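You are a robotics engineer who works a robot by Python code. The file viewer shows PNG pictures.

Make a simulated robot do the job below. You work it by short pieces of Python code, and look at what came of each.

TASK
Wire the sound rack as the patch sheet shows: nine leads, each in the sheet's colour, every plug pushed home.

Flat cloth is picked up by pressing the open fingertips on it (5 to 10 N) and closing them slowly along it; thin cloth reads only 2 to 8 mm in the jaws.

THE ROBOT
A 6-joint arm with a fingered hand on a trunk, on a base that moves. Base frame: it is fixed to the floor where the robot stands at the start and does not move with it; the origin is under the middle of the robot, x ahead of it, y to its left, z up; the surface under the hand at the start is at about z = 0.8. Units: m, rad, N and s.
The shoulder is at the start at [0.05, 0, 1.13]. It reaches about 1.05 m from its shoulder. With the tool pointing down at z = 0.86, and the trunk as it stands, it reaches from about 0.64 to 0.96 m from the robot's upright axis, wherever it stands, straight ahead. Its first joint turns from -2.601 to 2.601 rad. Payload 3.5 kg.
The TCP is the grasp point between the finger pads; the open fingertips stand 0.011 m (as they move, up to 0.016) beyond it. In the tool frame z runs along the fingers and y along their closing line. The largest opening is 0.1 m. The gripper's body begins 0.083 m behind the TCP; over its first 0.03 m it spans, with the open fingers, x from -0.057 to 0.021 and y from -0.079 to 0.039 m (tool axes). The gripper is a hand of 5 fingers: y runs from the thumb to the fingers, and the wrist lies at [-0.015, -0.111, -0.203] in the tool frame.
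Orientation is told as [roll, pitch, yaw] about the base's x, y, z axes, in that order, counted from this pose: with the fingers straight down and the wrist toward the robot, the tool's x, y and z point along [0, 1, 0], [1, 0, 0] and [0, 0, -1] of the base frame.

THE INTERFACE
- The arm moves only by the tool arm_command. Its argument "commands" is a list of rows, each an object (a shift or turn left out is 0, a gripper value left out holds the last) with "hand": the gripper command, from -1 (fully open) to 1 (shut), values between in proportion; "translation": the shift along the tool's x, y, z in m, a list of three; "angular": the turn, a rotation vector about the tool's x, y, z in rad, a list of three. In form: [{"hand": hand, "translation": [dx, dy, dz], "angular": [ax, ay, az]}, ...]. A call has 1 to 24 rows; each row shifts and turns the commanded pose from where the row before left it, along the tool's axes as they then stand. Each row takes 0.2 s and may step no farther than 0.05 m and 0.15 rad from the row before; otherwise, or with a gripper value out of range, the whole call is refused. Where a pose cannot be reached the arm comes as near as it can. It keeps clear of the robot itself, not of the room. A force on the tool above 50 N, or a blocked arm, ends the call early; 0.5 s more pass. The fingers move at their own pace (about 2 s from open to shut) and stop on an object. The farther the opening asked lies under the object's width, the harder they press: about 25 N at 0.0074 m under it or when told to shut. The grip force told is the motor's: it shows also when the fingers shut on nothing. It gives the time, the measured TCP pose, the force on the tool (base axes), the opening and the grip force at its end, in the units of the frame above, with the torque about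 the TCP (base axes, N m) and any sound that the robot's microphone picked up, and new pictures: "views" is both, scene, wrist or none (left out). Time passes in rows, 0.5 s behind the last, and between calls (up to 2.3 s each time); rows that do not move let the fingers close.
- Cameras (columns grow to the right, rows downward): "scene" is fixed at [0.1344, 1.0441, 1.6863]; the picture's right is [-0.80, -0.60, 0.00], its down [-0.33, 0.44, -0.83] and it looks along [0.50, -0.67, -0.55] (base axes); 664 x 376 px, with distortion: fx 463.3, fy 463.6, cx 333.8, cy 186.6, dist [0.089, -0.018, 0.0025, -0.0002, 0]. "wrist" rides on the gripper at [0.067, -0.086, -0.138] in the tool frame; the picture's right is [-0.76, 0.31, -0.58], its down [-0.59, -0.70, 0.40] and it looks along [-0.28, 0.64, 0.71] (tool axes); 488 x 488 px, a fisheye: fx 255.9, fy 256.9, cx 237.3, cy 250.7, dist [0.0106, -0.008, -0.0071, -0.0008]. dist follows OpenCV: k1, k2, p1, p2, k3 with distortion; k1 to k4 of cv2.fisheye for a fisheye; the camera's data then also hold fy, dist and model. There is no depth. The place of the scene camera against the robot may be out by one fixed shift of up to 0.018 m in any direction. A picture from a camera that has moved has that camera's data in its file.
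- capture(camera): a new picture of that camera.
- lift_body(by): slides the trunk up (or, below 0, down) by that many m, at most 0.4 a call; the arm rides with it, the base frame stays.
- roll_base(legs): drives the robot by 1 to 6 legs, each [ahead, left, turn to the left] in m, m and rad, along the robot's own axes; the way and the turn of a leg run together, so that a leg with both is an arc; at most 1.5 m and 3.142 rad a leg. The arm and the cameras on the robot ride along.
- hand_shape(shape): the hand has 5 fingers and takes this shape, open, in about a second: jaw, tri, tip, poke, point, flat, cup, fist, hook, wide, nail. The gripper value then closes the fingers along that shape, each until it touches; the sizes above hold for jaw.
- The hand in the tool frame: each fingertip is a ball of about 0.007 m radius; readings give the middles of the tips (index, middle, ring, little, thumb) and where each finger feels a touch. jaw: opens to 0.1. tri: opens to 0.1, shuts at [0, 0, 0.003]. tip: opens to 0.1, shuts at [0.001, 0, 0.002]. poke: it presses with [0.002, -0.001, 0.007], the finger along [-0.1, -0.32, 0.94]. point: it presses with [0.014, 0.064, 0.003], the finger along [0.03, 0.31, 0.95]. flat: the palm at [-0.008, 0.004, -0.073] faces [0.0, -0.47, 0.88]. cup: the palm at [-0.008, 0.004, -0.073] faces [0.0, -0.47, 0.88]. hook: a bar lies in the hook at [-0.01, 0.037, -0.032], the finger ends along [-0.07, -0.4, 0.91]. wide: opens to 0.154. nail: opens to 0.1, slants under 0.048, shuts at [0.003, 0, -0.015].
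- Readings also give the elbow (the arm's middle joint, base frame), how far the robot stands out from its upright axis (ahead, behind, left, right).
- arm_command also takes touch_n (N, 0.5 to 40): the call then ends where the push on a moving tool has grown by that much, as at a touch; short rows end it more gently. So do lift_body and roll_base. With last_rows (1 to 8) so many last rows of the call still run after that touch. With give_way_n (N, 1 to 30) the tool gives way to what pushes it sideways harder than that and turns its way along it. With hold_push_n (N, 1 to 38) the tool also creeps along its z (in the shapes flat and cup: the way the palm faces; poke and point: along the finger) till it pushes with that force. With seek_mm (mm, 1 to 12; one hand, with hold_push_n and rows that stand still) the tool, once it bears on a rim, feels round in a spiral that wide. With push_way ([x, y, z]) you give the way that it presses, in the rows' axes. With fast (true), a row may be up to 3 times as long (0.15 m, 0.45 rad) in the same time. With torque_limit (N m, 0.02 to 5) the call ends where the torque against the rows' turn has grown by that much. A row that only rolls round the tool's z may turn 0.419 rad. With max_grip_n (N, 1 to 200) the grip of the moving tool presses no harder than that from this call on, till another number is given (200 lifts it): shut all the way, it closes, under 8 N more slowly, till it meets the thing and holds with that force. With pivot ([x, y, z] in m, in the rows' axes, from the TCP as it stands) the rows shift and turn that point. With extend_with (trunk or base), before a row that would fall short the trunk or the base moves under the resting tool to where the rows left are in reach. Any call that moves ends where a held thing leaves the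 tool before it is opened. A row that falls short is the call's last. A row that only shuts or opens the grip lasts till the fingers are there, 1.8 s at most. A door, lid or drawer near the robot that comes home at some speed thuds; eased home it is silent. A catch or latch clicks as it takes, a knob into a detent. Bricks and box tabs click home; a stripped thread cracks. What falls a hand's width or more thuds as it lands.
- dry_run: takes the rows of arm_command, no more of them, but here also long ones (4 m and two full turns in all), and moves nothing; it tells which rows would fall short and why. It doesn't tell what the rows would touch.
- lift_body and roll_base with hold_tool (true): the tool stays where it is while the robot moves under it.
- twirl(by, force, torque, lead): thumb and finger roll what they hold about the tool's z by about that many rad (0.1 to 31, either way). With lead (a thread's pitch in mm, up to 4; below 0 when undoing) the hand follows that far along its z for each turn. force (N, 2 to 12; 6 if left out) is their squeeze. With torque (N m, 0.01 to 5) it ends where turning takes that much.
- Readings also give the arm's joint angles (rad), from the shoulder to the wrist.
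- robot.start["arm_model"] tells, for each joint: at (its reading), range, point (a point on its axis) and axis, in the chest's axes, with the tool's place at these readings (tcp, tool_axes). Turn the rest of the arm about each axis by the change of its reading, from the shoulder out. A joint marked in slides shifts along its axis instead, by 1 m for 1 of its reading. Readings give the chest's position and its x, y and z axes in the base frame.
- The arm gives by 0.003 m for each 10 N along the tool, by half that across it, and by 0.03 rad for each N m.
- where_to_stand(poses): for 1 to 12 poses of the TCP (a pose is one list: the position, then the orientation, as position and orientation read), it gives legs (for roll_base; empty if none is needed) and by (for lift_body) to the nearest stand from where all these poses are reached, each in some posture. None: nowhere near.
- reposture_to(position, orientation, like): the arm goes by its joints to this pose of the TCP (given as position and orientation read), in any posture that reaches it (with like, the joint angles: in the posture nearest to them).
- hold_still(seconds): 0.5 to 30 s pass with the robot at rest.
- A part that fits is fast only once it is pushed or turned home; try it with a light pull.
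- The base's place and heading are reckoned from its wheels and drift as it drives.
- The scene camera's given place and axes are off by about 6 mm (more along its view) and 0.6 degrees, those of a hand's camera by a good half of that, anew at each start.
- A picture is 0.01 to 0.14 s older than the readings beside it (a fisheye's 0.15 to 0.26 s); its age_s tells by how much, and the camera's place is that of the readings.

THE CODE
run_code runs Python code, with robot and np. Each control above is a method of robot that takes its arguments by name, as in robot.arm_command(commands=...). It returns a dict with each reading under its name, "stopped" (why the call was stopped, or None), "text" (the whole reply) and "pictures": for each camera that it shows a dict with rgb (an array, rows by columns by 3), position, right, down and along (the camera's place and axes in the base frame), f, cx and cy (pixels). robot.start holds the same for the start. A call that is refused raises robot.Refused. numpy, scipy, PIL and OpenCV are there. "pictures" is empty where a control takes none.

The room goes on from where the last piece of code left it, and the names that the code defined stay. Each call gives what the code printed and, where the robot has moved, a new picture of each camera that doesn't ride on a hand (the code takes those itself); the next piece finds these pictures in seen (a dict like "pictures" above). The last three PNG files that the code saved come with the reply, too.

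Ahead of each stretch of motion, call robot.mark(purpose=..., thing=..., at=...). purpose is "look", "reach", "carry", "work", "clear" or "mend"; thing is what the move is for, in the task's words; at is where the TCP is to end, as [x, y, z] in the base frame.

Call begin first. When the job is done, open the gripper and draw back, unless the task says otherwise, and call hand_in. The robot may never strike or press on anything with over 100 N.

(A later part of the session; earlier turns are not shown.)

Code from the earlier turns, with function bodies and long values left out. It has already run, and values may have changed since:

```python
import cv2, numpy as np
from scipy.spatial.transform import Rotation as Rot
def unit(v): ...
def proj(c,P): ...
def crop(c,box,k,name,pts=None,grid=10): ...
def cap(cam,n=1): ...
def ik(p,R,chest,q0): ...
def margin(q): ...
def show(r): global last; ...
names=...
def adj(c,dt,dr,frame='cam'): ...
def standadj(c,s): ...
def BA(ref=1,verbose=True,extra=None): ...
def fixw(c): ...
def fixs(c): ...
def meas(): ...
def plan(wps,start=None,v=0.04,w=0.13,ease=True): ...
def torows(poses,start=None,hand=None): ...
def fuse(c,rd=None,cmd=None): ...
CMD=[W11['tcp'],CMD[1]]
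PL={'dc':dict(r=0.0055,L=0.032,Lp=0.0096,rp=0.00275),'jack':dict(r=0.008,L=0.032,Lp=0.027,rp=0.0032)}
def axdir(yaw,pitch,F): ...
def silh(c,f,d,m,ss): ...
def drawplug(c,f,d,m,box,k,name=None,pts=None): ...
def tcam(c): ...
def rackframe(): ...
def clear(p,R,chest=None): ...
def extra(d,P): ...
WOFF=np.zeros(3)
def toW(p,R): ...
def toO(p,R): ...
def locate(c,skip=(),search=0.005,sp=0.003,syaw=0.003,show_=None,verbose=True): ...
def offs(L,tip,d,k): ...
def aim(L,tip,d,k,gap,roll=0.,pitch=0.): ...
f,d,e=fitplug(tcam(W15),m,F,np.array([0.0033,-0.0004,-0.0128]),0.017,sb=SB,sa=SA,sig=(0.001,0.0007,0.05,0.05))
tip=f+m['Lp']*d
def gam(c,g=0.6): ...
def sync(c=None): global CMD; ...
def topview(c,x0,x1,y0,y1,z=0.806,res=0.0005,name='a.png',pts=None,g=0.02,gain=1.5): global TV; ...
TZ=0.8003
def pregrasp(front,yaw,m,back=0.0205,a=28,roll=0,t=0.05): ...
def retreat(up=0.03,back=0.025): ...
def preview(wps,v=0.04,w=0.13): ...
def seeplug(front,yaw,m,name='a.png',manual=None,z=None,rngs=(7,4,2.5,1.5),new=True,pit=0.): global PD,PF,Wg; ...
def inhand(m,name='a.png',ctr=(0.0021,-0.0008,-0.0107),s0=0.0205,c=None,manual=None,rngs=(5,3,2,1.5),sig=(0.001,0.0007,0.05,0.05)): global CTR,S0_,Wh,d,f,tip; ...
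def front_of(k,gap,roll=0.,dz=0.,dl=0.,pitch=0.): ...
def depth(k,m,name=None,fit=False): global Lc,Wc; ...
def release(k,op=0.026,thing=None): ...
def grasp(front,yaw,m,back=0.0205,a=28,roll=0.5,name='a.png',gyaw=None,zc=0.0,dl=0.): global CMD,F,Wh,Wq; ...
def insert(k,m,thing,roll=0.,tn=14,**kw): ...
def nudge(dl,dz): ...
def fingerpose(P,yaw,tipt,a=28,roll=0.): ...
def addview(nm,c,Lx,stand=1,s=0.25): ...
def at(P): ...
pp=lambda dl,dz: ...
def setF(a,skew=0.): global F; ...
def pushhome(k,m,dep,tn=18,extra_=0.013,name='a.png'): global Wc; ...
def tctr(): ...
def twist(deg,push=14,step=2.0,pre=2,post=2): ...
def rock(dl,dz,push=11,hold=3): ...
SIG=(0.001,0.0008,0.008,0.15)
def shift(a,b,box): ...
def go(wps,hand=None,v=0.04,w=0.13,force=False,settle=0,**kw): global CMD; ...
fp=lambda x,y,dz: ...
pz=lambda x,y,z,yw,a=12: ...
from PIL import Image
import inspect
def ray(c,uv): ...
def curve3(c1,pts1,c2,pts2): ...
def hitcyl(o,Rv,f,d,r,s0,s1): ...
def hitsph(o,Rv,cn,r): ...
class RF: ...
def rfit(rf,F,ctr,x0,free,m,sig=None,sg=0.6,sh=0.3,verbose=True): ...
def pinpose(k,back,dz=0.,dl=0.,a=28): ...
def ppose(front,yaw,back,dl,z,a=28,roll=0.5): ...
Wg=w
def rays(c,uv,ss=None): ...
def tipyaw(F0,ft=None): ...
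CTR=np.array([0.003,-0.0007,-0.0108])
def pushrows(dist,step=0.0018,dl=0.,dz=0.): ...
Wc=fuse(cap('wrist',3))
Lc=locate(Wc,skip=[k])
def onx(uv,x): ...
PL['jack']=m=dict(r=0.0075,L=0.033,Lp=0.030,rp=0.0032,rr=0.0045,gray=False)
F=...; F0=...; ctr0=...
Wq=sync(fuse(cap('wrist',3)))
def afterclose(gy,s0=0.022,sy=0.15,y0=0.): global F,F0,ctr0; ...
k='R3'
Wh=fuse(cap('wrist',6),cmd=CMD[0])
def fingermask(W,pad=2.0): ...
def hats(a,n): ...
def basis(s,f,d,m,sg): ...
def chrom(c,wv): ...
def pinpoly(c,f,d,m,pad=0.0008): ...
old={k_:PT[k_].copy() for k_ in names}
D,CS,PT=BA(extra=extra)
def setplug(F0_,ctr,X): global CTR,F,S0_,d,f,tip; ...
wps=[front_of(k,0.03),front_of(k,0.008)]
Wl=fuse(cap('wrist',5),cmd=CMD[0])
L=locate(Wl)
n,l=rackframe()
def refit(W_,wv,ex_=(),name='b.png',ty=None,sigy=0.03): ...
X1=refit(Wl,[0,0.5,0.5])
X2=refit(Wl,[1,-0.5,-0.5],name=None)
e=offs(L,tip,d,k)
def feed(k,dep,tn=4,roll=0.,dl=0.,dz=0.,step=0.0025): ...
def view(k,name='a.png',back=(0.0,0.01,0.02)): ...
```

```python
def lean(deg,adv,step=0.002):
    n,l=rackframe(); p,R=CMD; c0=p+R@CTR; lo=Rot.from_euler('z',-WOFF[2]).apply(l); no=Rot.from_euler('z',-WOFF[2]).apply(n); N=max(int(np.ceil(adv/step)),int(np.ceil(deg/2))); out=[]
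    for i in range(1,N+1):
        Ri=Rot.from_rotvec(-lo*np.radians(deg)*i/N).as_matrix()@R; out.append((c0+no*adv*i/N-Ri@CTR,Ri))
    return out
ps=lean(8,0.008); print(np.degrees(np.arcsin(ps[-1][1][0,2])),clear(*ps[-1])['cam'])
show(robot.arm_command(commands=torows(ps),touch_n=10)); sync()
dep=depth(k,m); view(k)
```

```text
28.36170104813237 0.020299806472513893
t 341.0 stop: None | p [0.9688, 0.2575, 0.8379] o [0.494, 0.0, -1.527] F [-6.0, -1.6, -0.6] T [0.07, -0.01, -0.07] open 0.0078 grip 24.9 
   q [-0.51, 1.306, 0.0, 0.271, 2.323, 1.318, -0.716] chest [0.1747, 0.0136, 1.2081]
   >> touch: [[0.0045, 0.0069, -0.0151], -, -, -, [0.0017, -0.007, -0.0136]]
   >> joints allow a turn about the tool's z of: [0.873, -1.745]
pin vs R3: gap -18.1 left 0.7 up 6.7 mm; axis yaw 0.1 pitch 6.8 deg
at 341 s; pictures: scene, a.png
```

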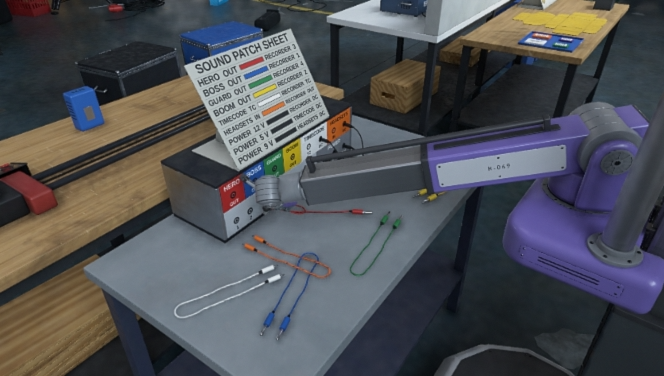

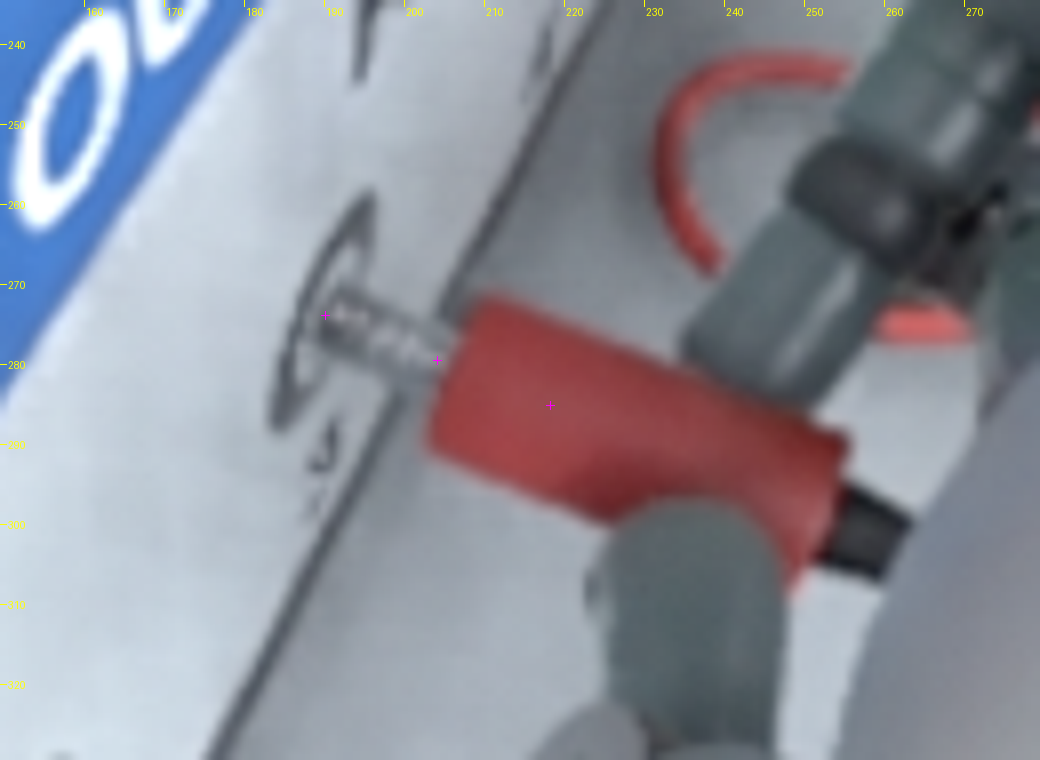

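```python
r=show(robot.arm_command(commands=pushrows(0.021,0.002,dl=-0.0005),touch_n=17))
Wc=fuse(cap('wrist',3)); Lc=locate(Wc,skip=[k]); view(k,back=(0,0.0317))
```

```text
t 343.6 stop: None | p [0.985, 0.2599, 0.8398] o [0.5, -0.001, -1.531] F [-20.7, 0.2, 0.1] T [0.03, -0.27, -0.11] open 0.0082 grip 24.7 
   q [-0.499, 1.309, 0.0, 0.284, 2.321, 1.312, -0.721] chest [0.1717, 0.0142, 1.2079]
   >> touch: [[0.0029, 0.0071, -0.0149], -, -, -, [0.0006, -0.0072, -0.0142]]
   >> joints allow a turn about the tool's z of: [0.698, -1.745]
   >> heard: snap
no sockets
at 344 s; pictures: scene, a.png
```

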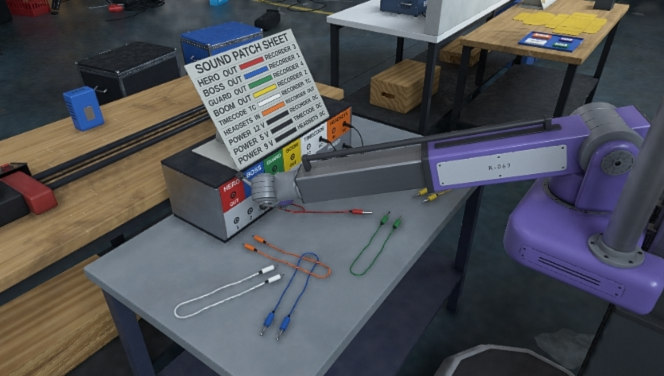

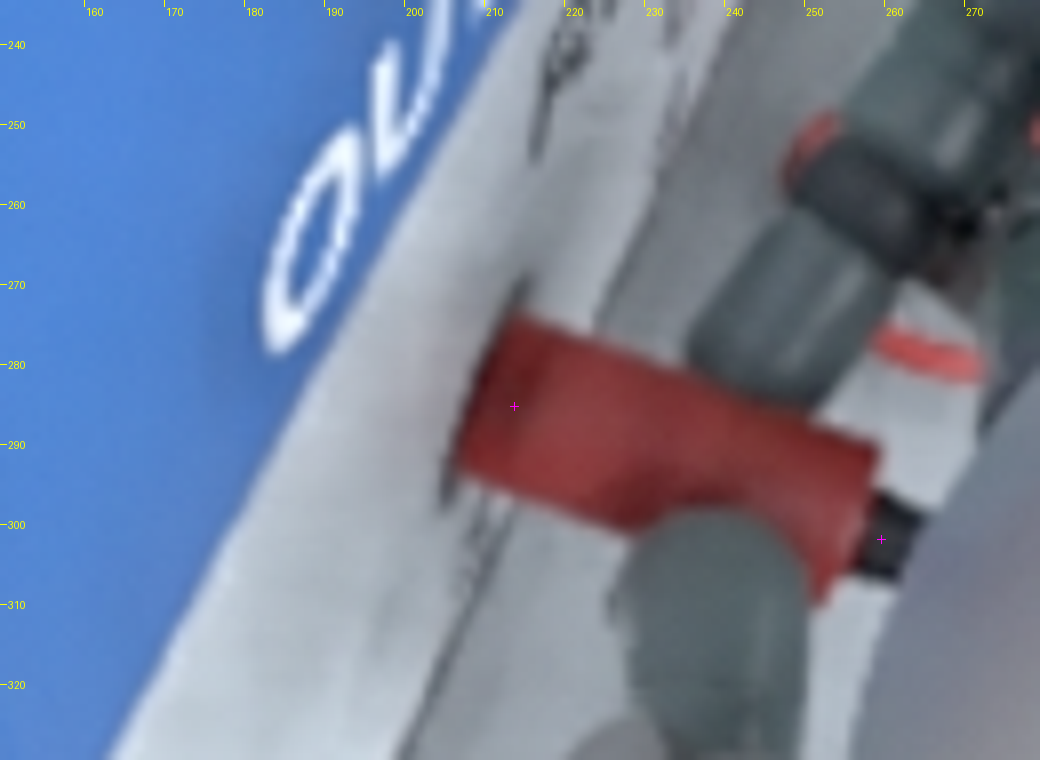

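```python
Lh=locate(Wh,verbose=False)
topview(Lh,0.66,1.0,0.28,0.45,TZ+0.006,0.00028,'top.png',g=0.01)
crop(gam(Wh),(260,415,380,488),8,'a.png')
c=fixs(cap('scene',10)); crop(c,(280,240,340,290),14,'sc.png')
```

```text
at 344 s; pictures: top.png, a.png, sc.png
```

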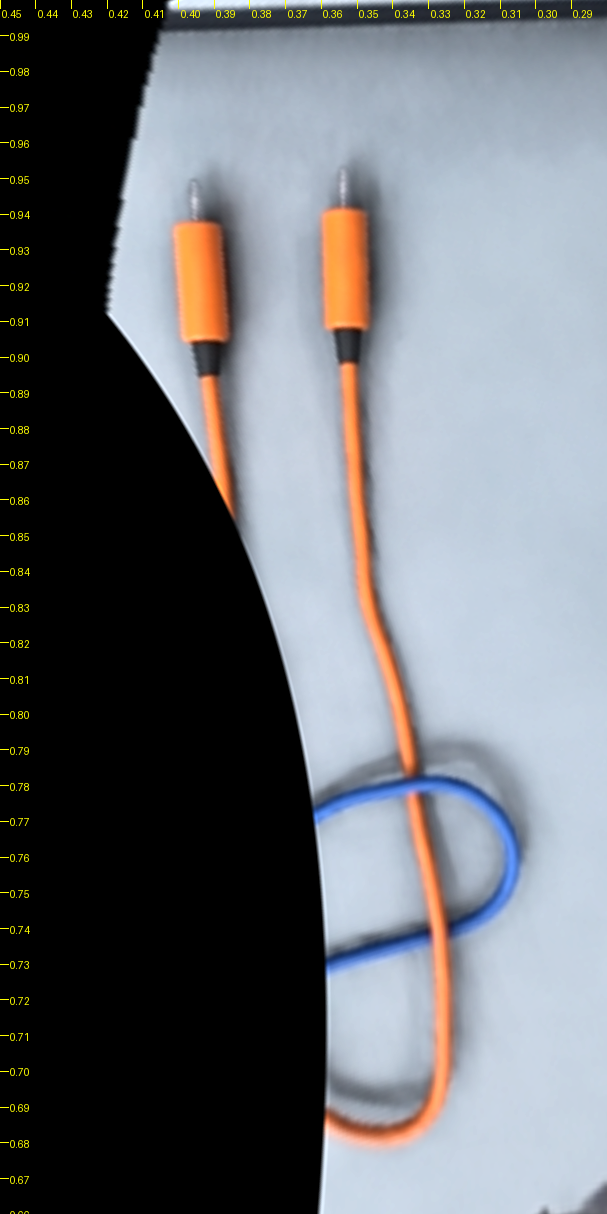

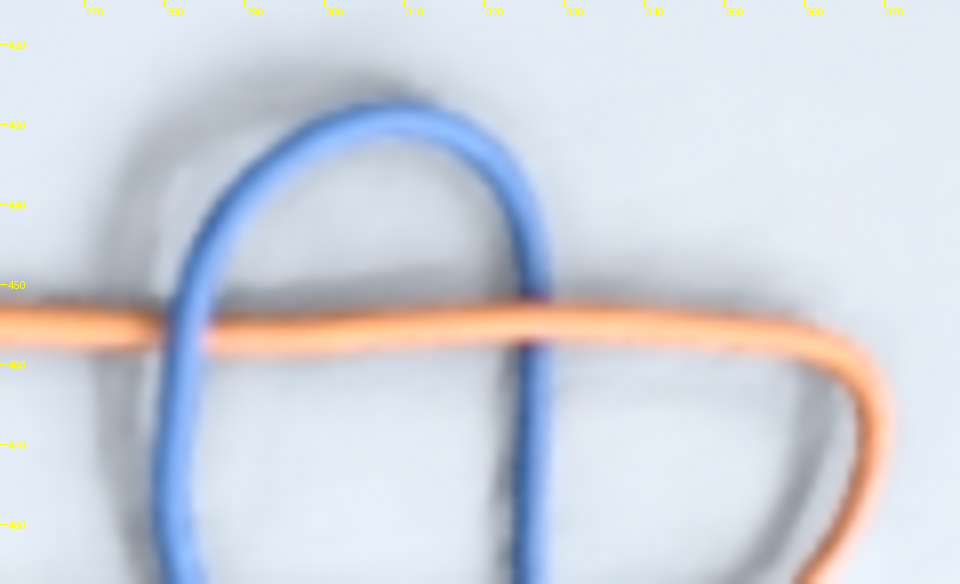

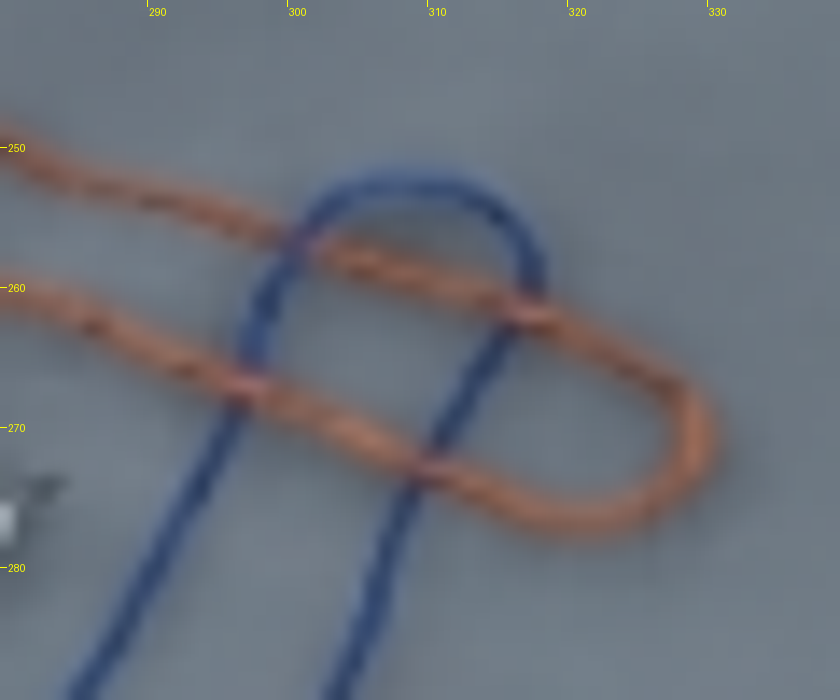

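```python
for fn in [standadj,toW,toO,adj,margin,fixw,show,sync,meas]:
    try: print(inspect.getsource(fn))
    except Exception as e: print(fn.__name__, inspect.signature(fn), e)
print(WOFF); print(last['text'][-1500:])
PL['mini']=dict(r=0.0063,L=0.0335,Lp=0.012,rp=0.00175,rr=0.0037,gray=True)
q0=np.array(last['joint angles']); ch0=np.array(last['chest position'])
def reachq(pose,ch,q=None,yaw0=None):
    return ik(pose[0],pose[1],ch,q0 if q is None else q)
for by in (0.30,0.38,0.45):
    ch=ch0+[-0.031*by,by,0]; print('base +',by)
    def tr(nm,fr,yaws,a_=22,ro=0):
        q=q0.copy(); q[0]=0
        for t in np.linspace(0,yaws,8): P=ppose(np.array(fr),np.radians(t),0.022,0,TZ+0.009,a_,ro); q=ik(*P,ch,q)
        print('  ',nm,q.round(2),margin(q).min().round(2),min(clear(*P,ch).values()).round(3))
    tr('orange',[0.938,0.3955,0],3,26); tr('white1',[0.815,0.407,0],-95); tr('white1',[0.815,0.407,0],-105); tr('white2',[0.775,0.423,0],-95); tr('green',[0.691,0.044,0],-80)
    for k_ in ('H_IN','R_OUT','T_TC','R_TC','R4','GUARD'):
        q=q0.copy(); q[0]=0.3; P=pinpose(k_,0.022,a=26); q=ik(*P,ch,q); print('  ',k_,q.round(2),margin(q).min().round(2))
```

```text
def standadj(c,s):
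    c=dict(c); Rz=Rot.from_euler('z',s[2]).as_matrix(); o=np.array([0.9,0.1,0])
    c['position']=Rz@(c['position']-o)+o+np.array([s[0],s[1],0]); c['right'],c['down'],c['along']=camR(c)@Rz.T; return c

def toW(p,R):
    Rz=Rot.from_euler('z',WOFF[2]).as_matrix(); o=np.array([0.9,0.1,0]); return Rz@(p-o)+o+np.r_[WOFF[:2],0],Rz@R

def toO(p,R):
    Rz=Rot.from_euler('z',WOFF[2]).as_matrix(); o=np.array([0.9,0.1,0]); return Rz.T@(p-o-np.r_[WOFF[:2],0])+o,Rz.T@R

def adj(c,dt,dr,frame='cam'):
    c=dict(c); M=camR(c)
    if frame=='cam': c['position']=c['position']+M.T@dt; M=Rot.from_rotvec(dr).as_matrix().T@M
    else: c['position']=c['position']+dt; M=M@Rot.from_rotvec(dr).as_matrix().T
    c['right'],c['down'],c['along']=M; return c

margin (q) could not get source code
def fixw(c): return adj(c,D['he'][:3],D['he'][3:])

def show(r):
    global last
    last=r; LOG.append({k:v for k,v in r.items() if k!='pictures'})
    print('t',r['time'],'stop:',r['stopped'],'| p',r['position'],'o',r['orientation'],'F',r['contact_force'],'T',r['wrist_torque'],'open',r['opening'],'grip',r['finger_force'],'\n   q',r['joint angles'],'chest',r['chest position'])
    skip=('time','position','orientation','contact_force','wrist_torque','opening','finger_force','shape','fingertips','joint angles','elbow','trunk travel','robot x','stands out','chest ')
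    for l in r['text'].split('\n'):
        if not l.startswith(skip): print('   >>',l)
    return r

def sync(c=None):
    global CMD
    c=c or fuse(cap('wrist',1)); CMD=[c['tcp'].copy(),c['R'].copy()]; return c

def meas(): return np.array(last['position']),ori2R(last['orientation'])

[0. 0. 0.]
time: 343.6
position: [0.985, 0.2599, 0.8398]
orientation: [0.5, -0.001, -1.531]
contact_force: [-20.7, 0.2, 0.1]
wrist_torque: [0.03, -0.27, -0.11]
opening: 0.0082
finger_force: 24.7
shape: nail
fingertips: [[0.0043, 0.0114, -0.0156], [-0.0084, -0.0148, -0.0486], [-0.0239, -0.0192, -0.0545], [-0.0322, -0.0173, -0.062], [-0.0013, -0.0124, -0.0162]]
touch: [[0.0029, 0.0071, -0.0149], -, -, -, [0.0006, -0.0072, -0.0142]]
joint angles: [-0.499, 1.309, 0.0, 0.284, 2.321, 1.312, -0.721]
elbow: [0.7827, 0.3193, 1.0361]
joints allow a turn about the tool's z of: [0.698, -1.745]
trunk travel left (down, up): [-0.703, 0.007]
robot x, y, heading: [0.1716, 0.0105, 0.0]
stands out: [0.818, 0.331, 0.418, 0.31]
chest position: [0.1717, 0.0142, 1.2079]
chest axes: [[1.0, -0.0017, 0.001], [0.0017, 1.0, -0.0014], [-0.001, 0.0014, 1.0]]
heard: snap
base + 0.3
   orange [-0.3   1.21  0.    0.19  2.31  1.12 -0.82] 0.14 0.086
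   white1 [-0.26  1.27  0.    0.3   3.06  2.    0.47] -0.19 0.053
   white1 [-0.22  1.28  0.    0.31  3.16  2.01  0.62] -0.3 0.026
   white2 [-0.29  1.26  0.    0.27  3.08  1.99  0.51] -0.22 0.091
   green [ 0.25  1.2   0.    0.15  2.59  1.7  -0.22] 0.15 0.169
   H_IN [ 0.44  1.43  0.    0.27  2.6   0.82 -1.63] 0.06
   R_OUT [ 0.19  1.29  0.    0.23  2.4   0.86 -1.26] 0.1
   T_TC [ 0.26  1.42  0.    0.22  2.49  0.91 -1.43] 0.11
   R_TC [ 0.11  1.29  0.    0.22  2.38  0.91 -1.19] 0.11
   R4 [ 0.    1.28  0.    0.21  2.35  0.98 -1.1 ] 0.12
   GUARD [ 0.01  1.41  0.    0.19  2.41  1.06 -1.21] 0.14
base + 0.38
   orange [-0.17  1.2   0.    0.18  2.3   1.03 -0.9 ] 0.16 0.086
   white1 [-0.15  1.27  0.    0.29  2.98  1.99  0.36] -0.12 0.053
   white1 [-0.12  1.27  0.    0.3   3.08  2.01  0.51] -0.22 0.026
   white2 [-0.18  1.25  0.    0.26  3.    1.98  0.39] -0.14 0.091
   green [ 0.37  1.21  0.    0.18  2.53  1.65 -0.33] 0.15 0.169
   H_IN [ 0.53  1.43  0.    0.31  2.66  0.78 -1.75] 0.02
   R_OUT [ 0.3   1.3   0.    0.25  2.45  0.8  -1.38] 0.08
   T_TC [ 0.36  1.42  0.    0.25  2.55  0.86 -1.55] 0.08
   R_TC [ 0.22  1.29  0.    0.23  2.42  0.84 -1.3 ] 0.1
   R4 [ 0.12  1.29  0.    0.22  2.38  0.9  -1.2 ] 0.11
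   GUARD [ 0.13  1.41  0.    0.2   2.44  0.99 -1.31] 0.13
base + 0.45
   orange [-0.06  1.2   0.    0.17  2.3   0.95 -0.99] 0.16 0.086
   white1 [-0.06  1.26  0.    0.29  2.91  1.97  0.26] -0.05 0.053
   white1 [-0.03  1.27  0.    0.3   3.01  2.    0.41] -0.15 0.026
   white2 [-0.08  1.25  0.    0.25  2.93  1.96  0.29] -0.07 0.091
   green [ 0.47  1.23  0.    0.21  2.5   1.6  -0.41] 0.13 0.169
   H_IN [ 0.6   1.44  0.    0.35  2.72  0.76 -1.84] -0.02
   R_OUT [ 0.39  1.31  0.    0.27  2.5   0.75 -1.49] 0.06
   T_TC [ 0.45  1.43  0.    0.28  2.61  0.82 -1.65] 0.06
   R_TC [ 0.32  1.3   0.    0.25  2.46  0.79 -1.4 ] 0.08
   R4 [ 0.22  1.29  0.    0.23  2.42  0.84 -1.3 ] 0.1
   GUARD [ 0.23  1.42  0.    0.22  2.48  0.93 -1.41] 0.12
at 344 s; pictures: none, as the robot has not moved
```

```python
for a_ in (22,26,28):
  for t in (3,8):
    P=ppose(np.array([0.938,0.3955,0]),np.radians(t),0.023,0,TZ+0.008,a_,0); q=ik(*P,ch0,q0); print(a_,t,q.round(2),margin(q).round(3))
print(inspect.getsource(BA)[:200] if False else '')
```

```text
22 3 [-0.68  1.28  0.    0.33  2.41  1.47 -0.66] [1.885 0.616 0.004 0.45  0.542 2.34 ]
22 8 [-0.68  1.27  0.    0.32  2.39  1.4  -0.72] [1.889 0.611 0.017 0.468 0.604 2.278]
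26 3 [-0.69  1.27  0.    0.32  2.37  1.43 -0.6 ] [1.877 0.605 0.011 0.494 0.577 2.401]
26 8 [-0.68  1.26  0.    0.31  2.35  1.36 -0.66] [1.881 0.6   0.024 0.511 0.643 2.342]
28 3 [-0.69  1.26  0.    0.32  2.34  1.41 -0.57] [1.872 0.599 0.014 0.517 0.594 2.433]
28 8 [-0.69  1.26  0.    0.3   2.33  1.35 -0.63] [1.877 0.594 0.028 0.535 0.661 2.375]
at 344 s; pictures: none, as the robot has not moved
```

```python
release('R3',0.024,'red plug in RECORDER 3')
m=PL['mini']; front=np.array([0.938,0.3955,TZ+m['r']]); yaw=np.radians(3.5)
pg=pregrasp(front,yaw+0.03,m,back=0.0245,a=24,t=0.045)
robot.mark(purpose='reach',thing='orange lead, first plug',at=[float(x) for x in pg[0]])
wps=[retreat(0.04,0.03),(np.array([0.915,0.35,0.875]),pg[1]),pg]
preview(wps,0.025); go(wps,v=0.025,settle=2)
front,yaw=seeplug(front,yaw,m,'a.png')
Image.fromarray(np.clip(gam(Wg)['rgb'],0,255).astype(np.uint8)).resize((976,976)).save('w.png')
```

```text
t 345.2 stop: None | p [0.9867, 0.2585, 0.8383] o [0.494, -0.001, -1.526] F [-1.1, 0.8, 0.9] T [0.01, 0.0, -0.03] open 0.0256 grip 0.2 
   q [-0.497, 1.311, 0.0, 0.283, 2.321, 1.311, -0.728] chest [0.1735, 0.0141, 1.2081]
   >> touch: [-, [-0.0057, 0.0024, -0.0258], -, -, -]
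   >> joints allow a turn about the tool's z of: [0.873, -1.745]
rows 10 margins [1.8661 0.6539 0.0416 0.4726 0.5441 2.2507] jump 0.03 q [-0.6995  1.3171  0.      0.29    2.3897  1.463  -0.6784] {'wrist': 0.101, 'base': 0.075, 'cam': 0.034, 'fore': 0.152, 'palm': 0.047, 'kn': 0.066}
t 347.8 stop: None | p [0.8998, 0.3926, 0.8344] o [0.419, 0.003, -1.475] F [-0.3, -1.2, -0.8] T [-0.01, 0.03, 0.01] open 0.0246 grip 0.1 
   q [-0.703, 1.318, 0.0, 0.288, 2.391, 1.459, -0.677] chest [0.1735, 0.0145, 1.208]
   >> mean force: [-0.3, 0.15, -0.05]
   >> joints allow a turn about the tool's z of: [0.873, -1.92]
fit: front 14.7 mm ahead, off left/up -0.2 -0.1 mm, yaw 0.6 pitch 0.0 deg, rms 0.23 px
front [0.9377 0.3954 0.8065] yaw 4.1 box 132 260
at 348 s; pictures: scene, a.png, w.png
```

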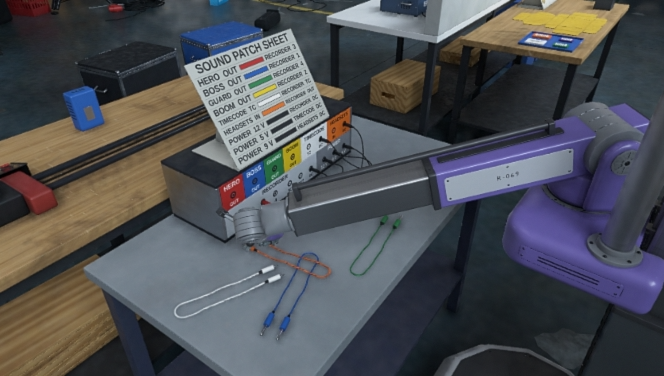

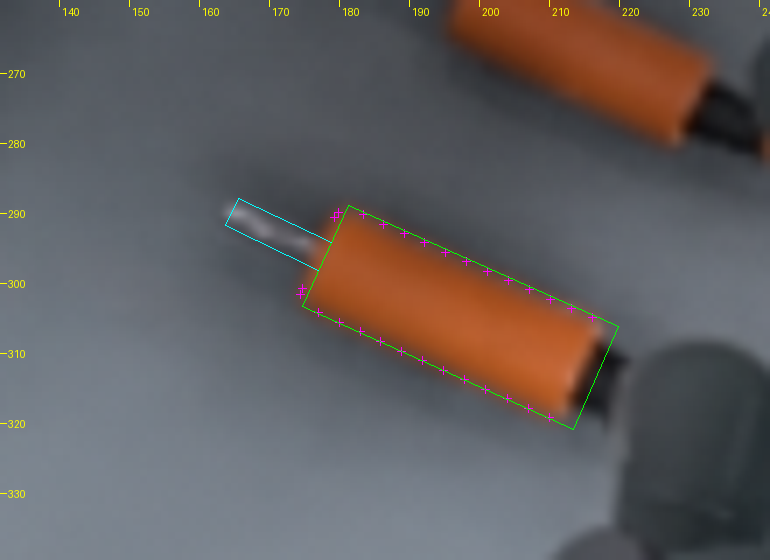

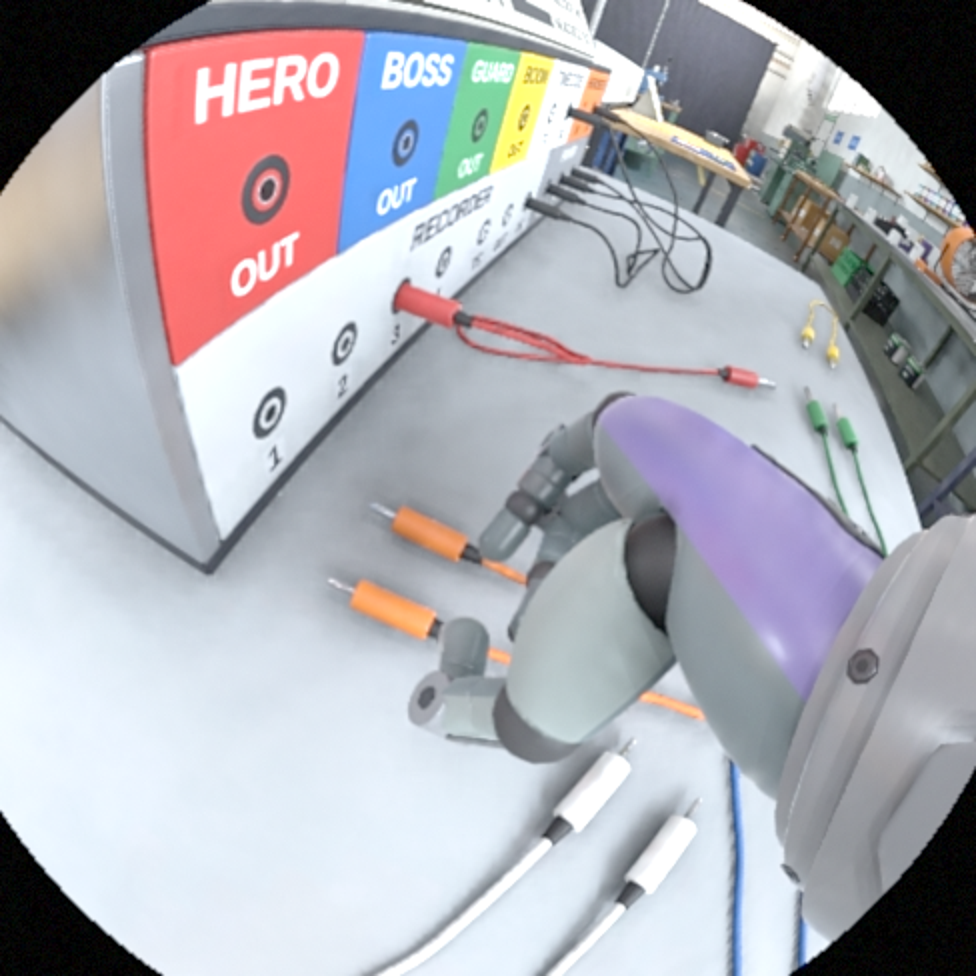

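```python
L=locate(Wg); addview('w_or',Wg,L)
D,CS,PT=BA(extra=extra)
m.update(L=0.0315,r=0.0061)
front,yaw=seeplug(front,yaw,m,None,new=False,rngs=(2.5,1.5)) if False else (front,yaw)
robot.mark(purpose='reach',thing='orange lead, first plug',at=[float(x) for x in ppose(front,yaw,0.023,0,TZ+0.008,23,0.5)[0]])
ok=grasp(front,yaw,m,back=0.023,a=23,roll=0.5,zc=-0.0005)
gy=yaw; afterclose(gy,s0=0.023)
```

```text
locate ['HERO', 'BOSS', 'GUARD', 'R1', 'R2', 'R4'] shift mm [-1.3 -0.2  0.4] rot deg [-0.06  0.01 -0.01] max res px 0.27
he [ 0.0016 -0.0009 -0.0005  0.0002  0.0036  0.0034] +- [0.0005 0.0006 0.0011 0.0009 0.0012 0.0011]
sc [ 0.0048 -0.0094 -0.0128  0.0066  0.0035  0.0073] +- [0.0045 0.0026 0.004  0.002  0.0034 0.0024]
rack [1.0065 0.0291 0.939  0.8513] +- [0.0004 0.0013 0.0011 0.0011]
tz [0.7999] +- [0.0008]
st [-0.004   0.0014 -0.0005] +- [0.0009 0.0008 0.0013]
sy [ 0.3667  0.2818  0.197   0.1121  0.0313 -0.0324 -0.1083 -0.1723  0.3687  0.3138  0.2592  0.2042  0.1343  0.0794  0.0245 -0.0503 -0.1103 -0.1702]
S0 27 0.15 0.68; W0 26 0.15 0.72; W2 18 0.14 0.52; W3 17 0.22 0.52; W4 9 0.63 1.34; W9 1 0.28 0.3; W14 8 0.06 0.13; W10 1 0.12 0.17; G1 10 0.13 0.31; G2 4 0.04 0.08; G3 4 0.11 0.28; w_r3 8 0.1 0.18; w_or 6 0.08 0.14; 
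t 350.4 stop: None | p [0.9188, 0.3941, 0.7963] o [0.404, 0.013, -1.493] F [0.3, -0.2, 0.6] T [-0.02, -0.01, 0.0] open 0.0246 grip 0.1 
   q [-0.686, 1.279, 0.0, 0.318, 2.405, 1.431, -0.658] chest [0.1735, 0.0145, 1.208]
   >> touch: [[-0.0025, 0.018, -0.007], -, -, -, -]
   >> joints allow a turn about the tool's z of: [0.175, -1.92]
t 353.2 stop: None | p [0.9188, 0.3957, 0.7929] o [0.407, 0.013, -1.493] F [0.2, 1.2, 2.5] T [0.02, 0.02, 0.0] open 0.0057 grip 4.8 
   q [-0.686, 1.278, 0.0, 0.319, 2.405, 1.429, -0.656] chest [0.1732, 0.0144, 1.2081]
   >> mean force: [-0.41, -0.24, 1.91]
   >> touch: [[0.003, 0.0059, -0.0141], -, -, -, [0.0039, -0.0057, -0.0129]]
   >> joints allow a turn about the tool's z of: [0.175, -1.92]
pinch height [0.8083 0.808 ]
pinch height over axis mm [1.9 1.6]
fit: front 23.0 mm ahead, off left/up 0.7 -0.1 mm, yaw 0.3 pitch 0.0 deg, rms 0.08 px
ctr0 [ 0.0027 -0.0013 -0.0134] yaw in hand 0.3, tip line 2.3
at 353 s; pictures: scene, a.png
```

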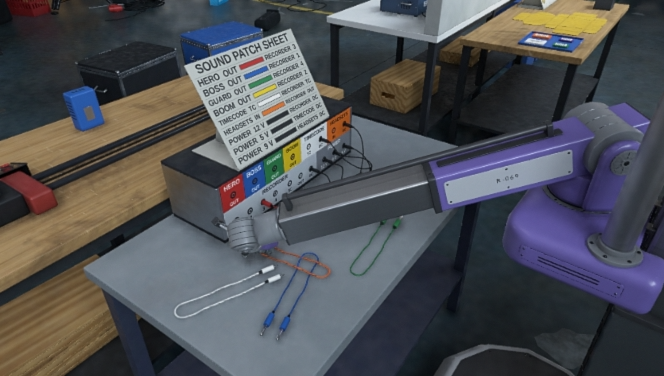

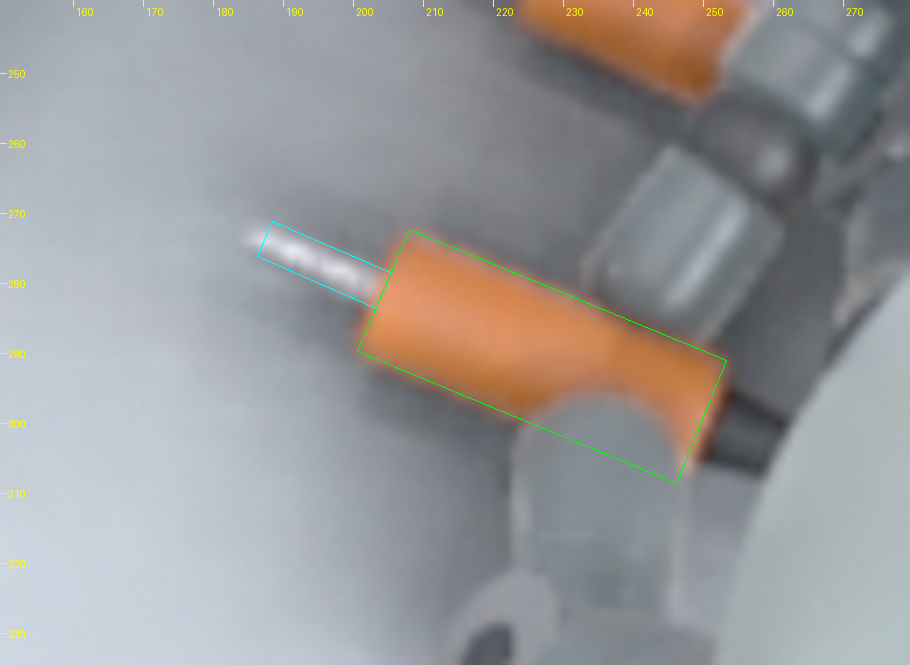

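```python
m.update(Lp=0.014); tip=f+m['Lp']*d
WV={'orange':([0,0,1.0],[0.8,0.2,-1.0])}
B1=refit(Wq,WV['orange'][0],name=None,sigy=0.2); B2=refit(Wq,WV['orange'][1],name=None,sigy=0.2)
k='R_OUT'
robot.mark(purpose='carry',thing='orange lead to RECORDER OUT',at=[float(x) for x in front_of(k,0.008)[0]])
show(robot.arm_command(commands=[{'hand':1.0}],max_grip_n=12))
R=CMD[1]
wps=[(CMD[0]+[-0.012,0,0.05],R),(np.array([0.86,0.31,0.90]),R),(np.array([0.87,0.14,0.895]),front_of(k,0.05)[1]),front_of(k,0.05,dz=0.008),front_of(k,0.03),front_of(k,0.01)]
preview(wps,0.026); go(wps,hand=1.0,v=0.026,settle=2,max_grip_n=200)
def look2(k,col,name='a.png',ex_=(),use=(0.5,0.5),bias=None):
    global Wl,L,X1,X2
    Wl=fuse(cap('wrist',5),cmd=CMD[0]); L=locate(Wl); n,l=rackframe()
    inhand(m,None,CTR,S0_,c=Wl,rngs=(4,3,2,1.5),sig=SIG)
    X1=refit(Wl,WV[col][0],ex_); X2=refit(Wl,WV[col][1],ex_,name=None); print('tip line %.1f'%np.degrees(tipyaw(F0)))
    setplug(F0,ctr0,use[0]*X1+use[1]*X2); e=offs(L,tip,d,k)
    drawplug(gam(L,0.8),L['tcp']+L['R']@f,L['R']@d,m,(135,230,275,325),7,name,proj(L,[PT[k],PT[k]+(e@n)*n])); return e
e=look2(k,'orange')
```

```text
s 22.9 left 0.4 up 0.2 yaw -2.4±1.7 pitch -3.5±2.8 r 5.88 L 31.52 sg 1.29 sh 0.30 Lp 14.00 rp 1.75 rms 2.53
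s 22.9 left 0.8 up -0.2 yaw -1.0±0.4 pitch -2.3±0.6 r 6.00 L 31.52 sg 1.41 sh 0.30 Lp 14.00 rp 1.75 rms 1.34
t 353.9 stop: None | p [0.9189, 0.3958, 0.7931] o [0.407, 0.013, -1.493] F [-1.2, 0.5, 2.5] T [0.03, 0.0, 0.03] open 0.0052 grip 12.1 
   q [-0.686, 1.278, 0.0, 0.319, 2.405, 1.429, -0.656] chest [0.1731, 0.0144, 1.2081]
   >> mean force: [-0.34, 0.16, 3.18]
   >> touch: [[0.0031, 0.0046, -0.0135], -, -, -, [0.0037, -0.0071, -0.0129]]
   >> joints allow a turn about the tool's z of: [0.175, -1.92]
rows 20 margins [1.8778 0.6241 0.0175 0.4542 0.5289 2.063 ] jump 0.04 q [-0.2596  1.2915  0.      0.2094  2.3567  1.1963 -0.939 ] {'wrist': 0.089, 'base': 0.074, 'cam': 0.021, 'fore': 0.151, 'palm': 0.052, 'kn': 0.075}
t 358.6 stop: None | p [0.9577, 0.0768, 0.8372] o [0.403, 0.0, -1.546] F [0.2, 1.1, -0.2] T [0.01, 0.02, 0.01] open 0.003 grip 10.7 
   q [-0.267, 1.293, 0.0, 0.206, 2.36, 1.206, -0.934] chest [0.1736, 0.0137, 1.208]
   >> mean force: [0.02, 0.37, 0.01]
   >> touch: [[0.005, 0.0049, -0.0135], -, -, -, [0.004, -0.0071, -0.01]]
   >> joints allow a turn about the tool's z of: [1.047, -1.396]
locate ['BOOM', 'T_TC', 'R_TC', 'R_OUT'] shift mm [-0.7  0.   0.9] rot deg [0.16 0.   0.07] max res px 0.11
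fit: front 23.9 mm ahead, off left/up 1.1 -1.5 mm, yaw -0.1 pitch 3.1 deg, rms 0.23 px
s 23.8 left 1.0 up -1.1 yaw 0.3±0.6 pitch 2.0±1.0 r 5.83 L 31.92 sg 1.08 sh 0.30 Lp 14.00 rp 1.75 rms 3.34
s 23.8 left 0.8 up -1.5 yaw 0.8±0.5 pitch 3.1±0.8 r 5.90 L 30.38 sg 1.34 sh 0.30 Lp 14.00 rp 1.75 rms 1.49
tip line 3.4
pin vs R_OUT: gap 11.6 left 0.9 up 1.1 mm; axis yaw 0.0 pitch 2.3 deg
at 359 s; pictures: scene, b.png, a.png
```

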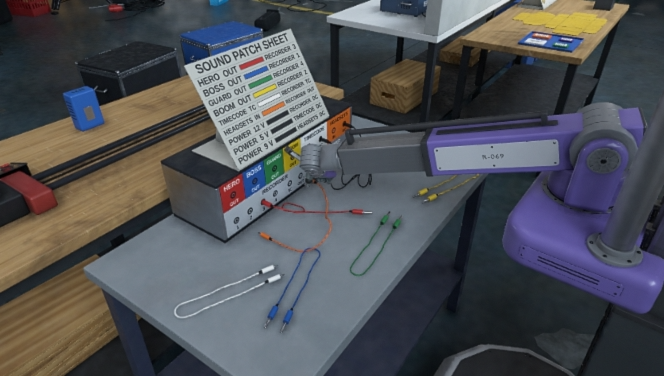

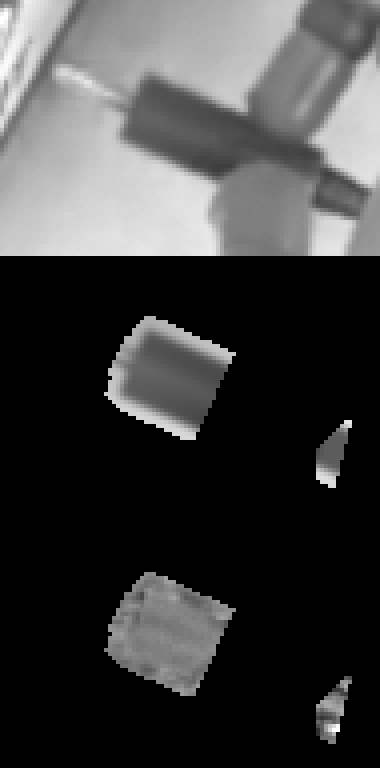

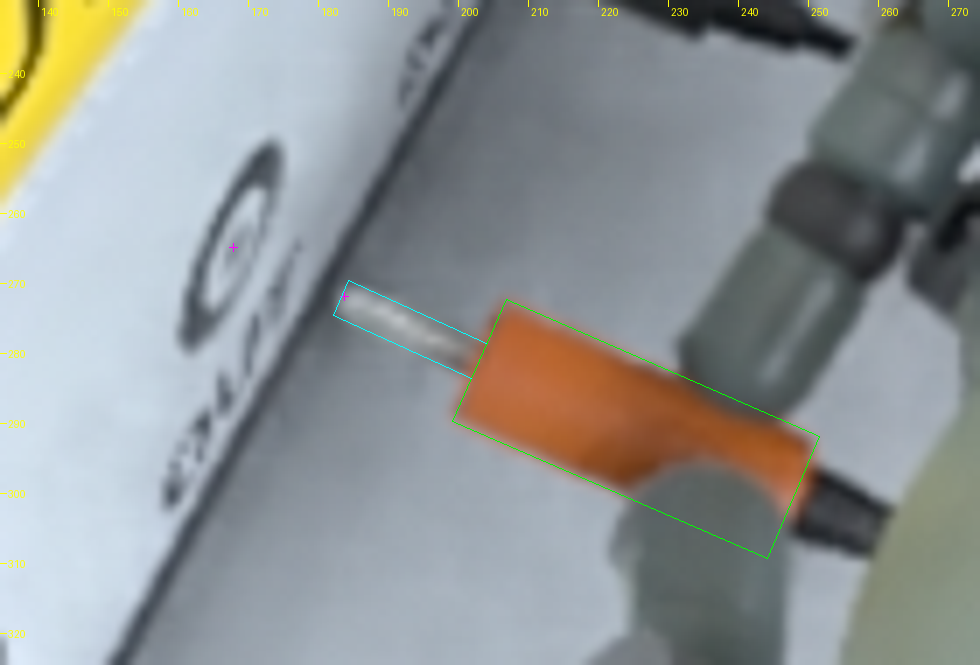

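```python
X=0.5*(X1+X2); X[3]+=np.radians(0.8); X[4]+=np.radians(1.35); setplug(F0,ctr0,X); offs(L,tip,d,k)
def feed(k,dep,tn=4,roll=0.,dl=0.,dz=0.,step=0.0022,pitch=0.):
    n,l=rackframe(); o=dl*l+[0,0,dz]
    a1=aim(L,tip,d,k,0.003,roll,pitch); a2=aim(L,tip,d,k,-dep,roll,pitch); a1=(a1[0]+o,a1[1]); a2=(a2[0]+o,a2[1])
    ps=plan([a1],v=0.004,w=0.04,ease=False)+plan([a2],start=a1,v=step,ease=False)
    show(robot.arm_command(commands=torows(ps),touch_n=tn)); sync()
    return depth(k,m)
robot.mark(purpose='work',thing='orange lead into RECORDER OUT',at=[float(x) for x in front_of(k,-m['Lp'])[0]])
dep=feed(k,0.0065,pitch=np.radians(3)); view(k,back=(0,0.007,0.014))
```

```text
pin vs R_OUT: gap 11.7 left 1.5 up 2.0 mm; axis yaw 0.9 pitch 3.6 deg
t 360.8 stop: stopped in row 8: the force on the tool changed by as much as was asked; the commanded pose now lies on the row's line, as far along as the tool got | p [0.9719, 0.0766, 0.8354] o [0.397, -0.005, -1.557] F [-0.9, 1.7, -0.1] T [-0.02, -0.03, 0.03] open 0.0023 grip 18.6 
   q [-0.264, 1.297, 0.0, 0.223, 2.358, 1.218, -0.937] chest [0.1736, 0.0138, 1.2081]
   >> touch: [[0.0032, 0.0047, -0.0132], -, -, -, [0.0035, -0.0063, -0.009]]
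   >> joints allow a turn about the tool's z of: [1.047, -1.396]
   >> stopped in row 8: the force on the tool changed by as much as was asked; the commanded pose now lies on the row's line, as far along as the tool got
pin vs R_OUT: gap -3.1 left 1.4 up -1.4 mm; axis yaw 0.4 pitch 3.2 deg
at 361 s; pictures: scene, a.png
```

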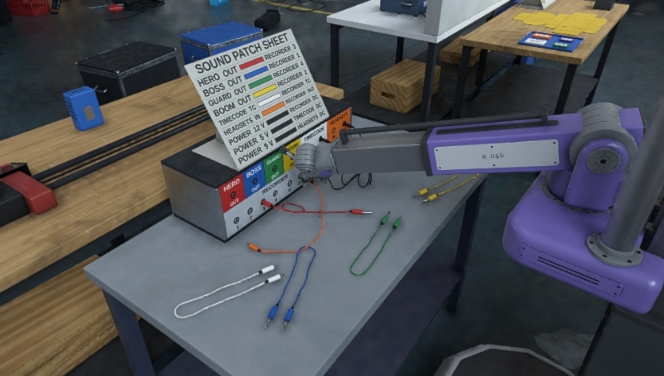

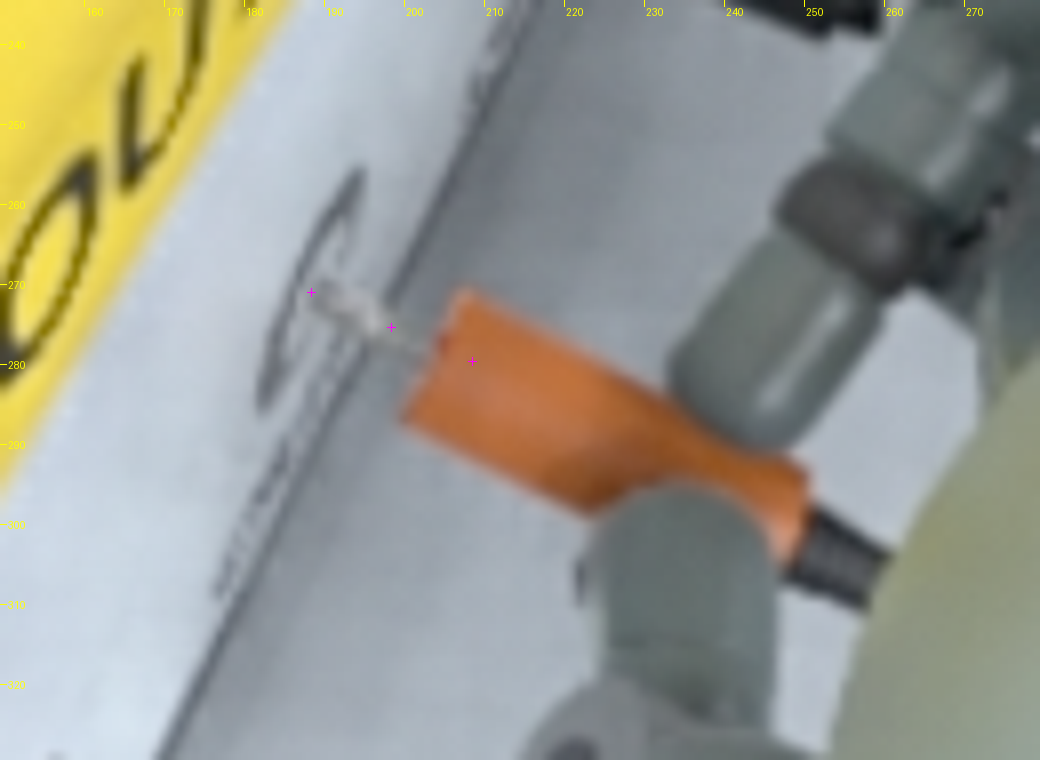

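```python
inhand(m,None,CTR,S0_,c=Wc,rngs=(4,3,2,1.5),sig=(0.0007,0.0007,0.03,0.1))
CTRn=f-S0_*d; n,l=rackframe(); e=Lc['tcp']+Lc['R']@CTRn-PT[k]; print('pinch off axis: back %.1f left %.1f up %.1f'%(-e@n*1e3,e@l*1e3,e[2]*1e3)); offs(Lc,tip,d,k)
def lean(deg,adv,step=0.002,dl=0.,dz=0.):
    n,l=rackframe(); p,R=CMD; c0=p+R@CTR; lo=Rot.from_euler('z',-WOFF[2]).apply(l); no=Rot.from_euler('z',-WOFF[2]).apply(n); N=max(int(np.ceil(adv/step)),int(np.ceil(deg/2))); out=[]
    for i in range(1,N+1):
        Ri=Rot.from_rotvec(-lo*np.radians(deg)*i/N).as_matrix()@R; t=min(1,1.7*i/N); out.append((c0+no*adv*i/N+(lo*dl+[0,0,dz])*t-Ri@CTR,Ri))
    return out
CTR=CTRn
ps=lean(4,0.005,step=0.0013,dl=-e@l,dz=-e[2]); print(clear(*ps[-1])['cam'])
show(robot.arm_command(commands=torows(ps),touch_n=10)); sync()
dep=depth(k,m); view(k,back=(0,0.007,0.014,0.04))
```

```text
fit: front 24.3 mm ahead, off left/up 0.1 -0.4 mm, yaw -2.1 pitch 7.7 deg, rms 0.23 px
pinch off axis: back 34.6 left 1.2 up -3.9
pin vs R_OUT: gap -3.3 left 0.2 up 0.8 mm; axis yaw -1.6 pitch 7.1 deg
0.01143391551540051
t 362.5 stop: None | p [0.9756, 0.0763, 0.8389] o [0.461, -0.005, -1.554] F [-6.5, 2.8, -1.7] T [-0.07, -0.04, 0.11] open 0.0017 grip 25.1 
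   q [-0.262, 1.29, 0.0, 0.216, 2.327, 1.171, -0.885] chest [0.1731, 0.0141, 1.208]
   >> touch: [[0.0025, 0.0053, -0.0122], -, -, -, [0.0052, -0.0059, -0.0095]]
   >> joints allow a turn about the tool's z of: [1.047, -1.396]
pin vs R_OUT: gap -5.5 left -1.4 up 6.5 mm; axis yaw -1.5 pitch 10.1 deg
at 363 s; pictures: scene, a.png
```

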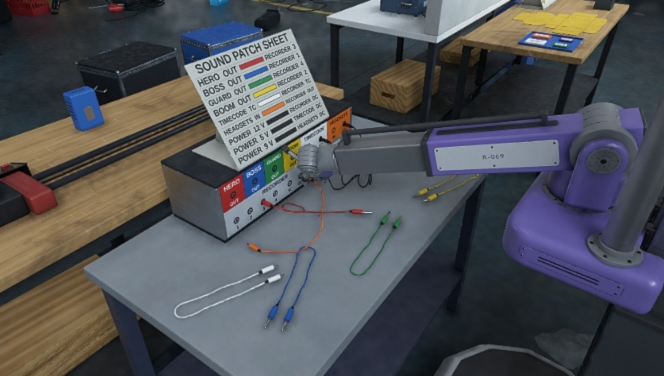

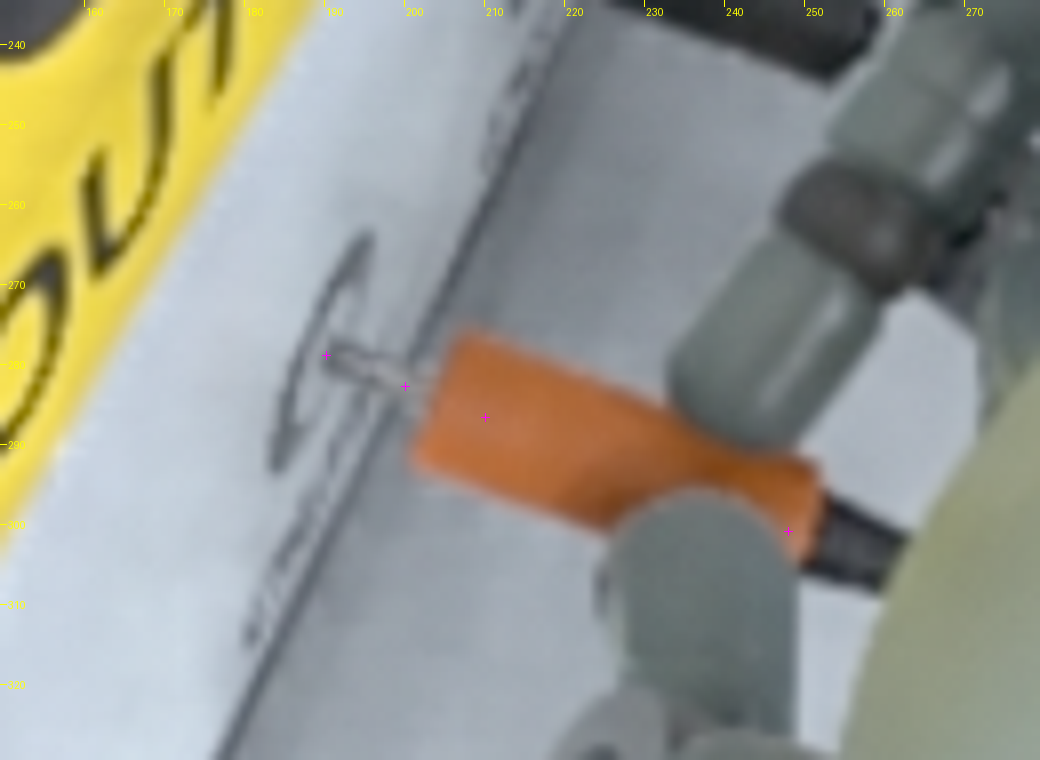

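```python
ps=lean(2,0.019,step=0.0016,dl=0.0012,dz=-0.0008); print(clear(*ps[-1])['cam'])
r=show(robot.arm_command(commands=torows(ps),touch_n=14)); sync()
Wc=fuse(cap('wrist',3)); Lc=locate(Wc,skip=[k]); view(k,back=(0,0.007,0.0315))
```

```text
-0.0016309032362318392
t 365.6 stop: stopped in row 12: the force on the tool changed by as much as was asked; the commanded pose now lies on the row's line, as far along as the tool got | p [0.9886, 0.0782, 0.8428] o [0.502, -0.006, -1.56] F [-4.2, 3.1, 2.5] T [-0.02, -0.02, 0.05] open 0.0018 grip 25.3 
   q [-0.265, 1.29, 0.0, 0.225, 2.302, 1.154, -0.845] chest [0.1731, 0.014, 1.208]
   >> touch: [[0.0012, 0.0064, -0.0111], -, -, -, [-0.0005, -0.0047, -0.0082]]
   >> joints allow a turn about the tool's z of: [1.047, -1.571]
   >> stopped in row 12: the force on the tool changed by as much as was asked; the commanded pose now lies on the row's line, as far along as the tool got
locate ['BOOM', 'T_TC', 'R_TC'] shift mm [ 0.4 -0.2 -0.2] rot deg [0.18 0.04 0.07] max res px 0.12
at 366 s; pictures: scene, a.png
```

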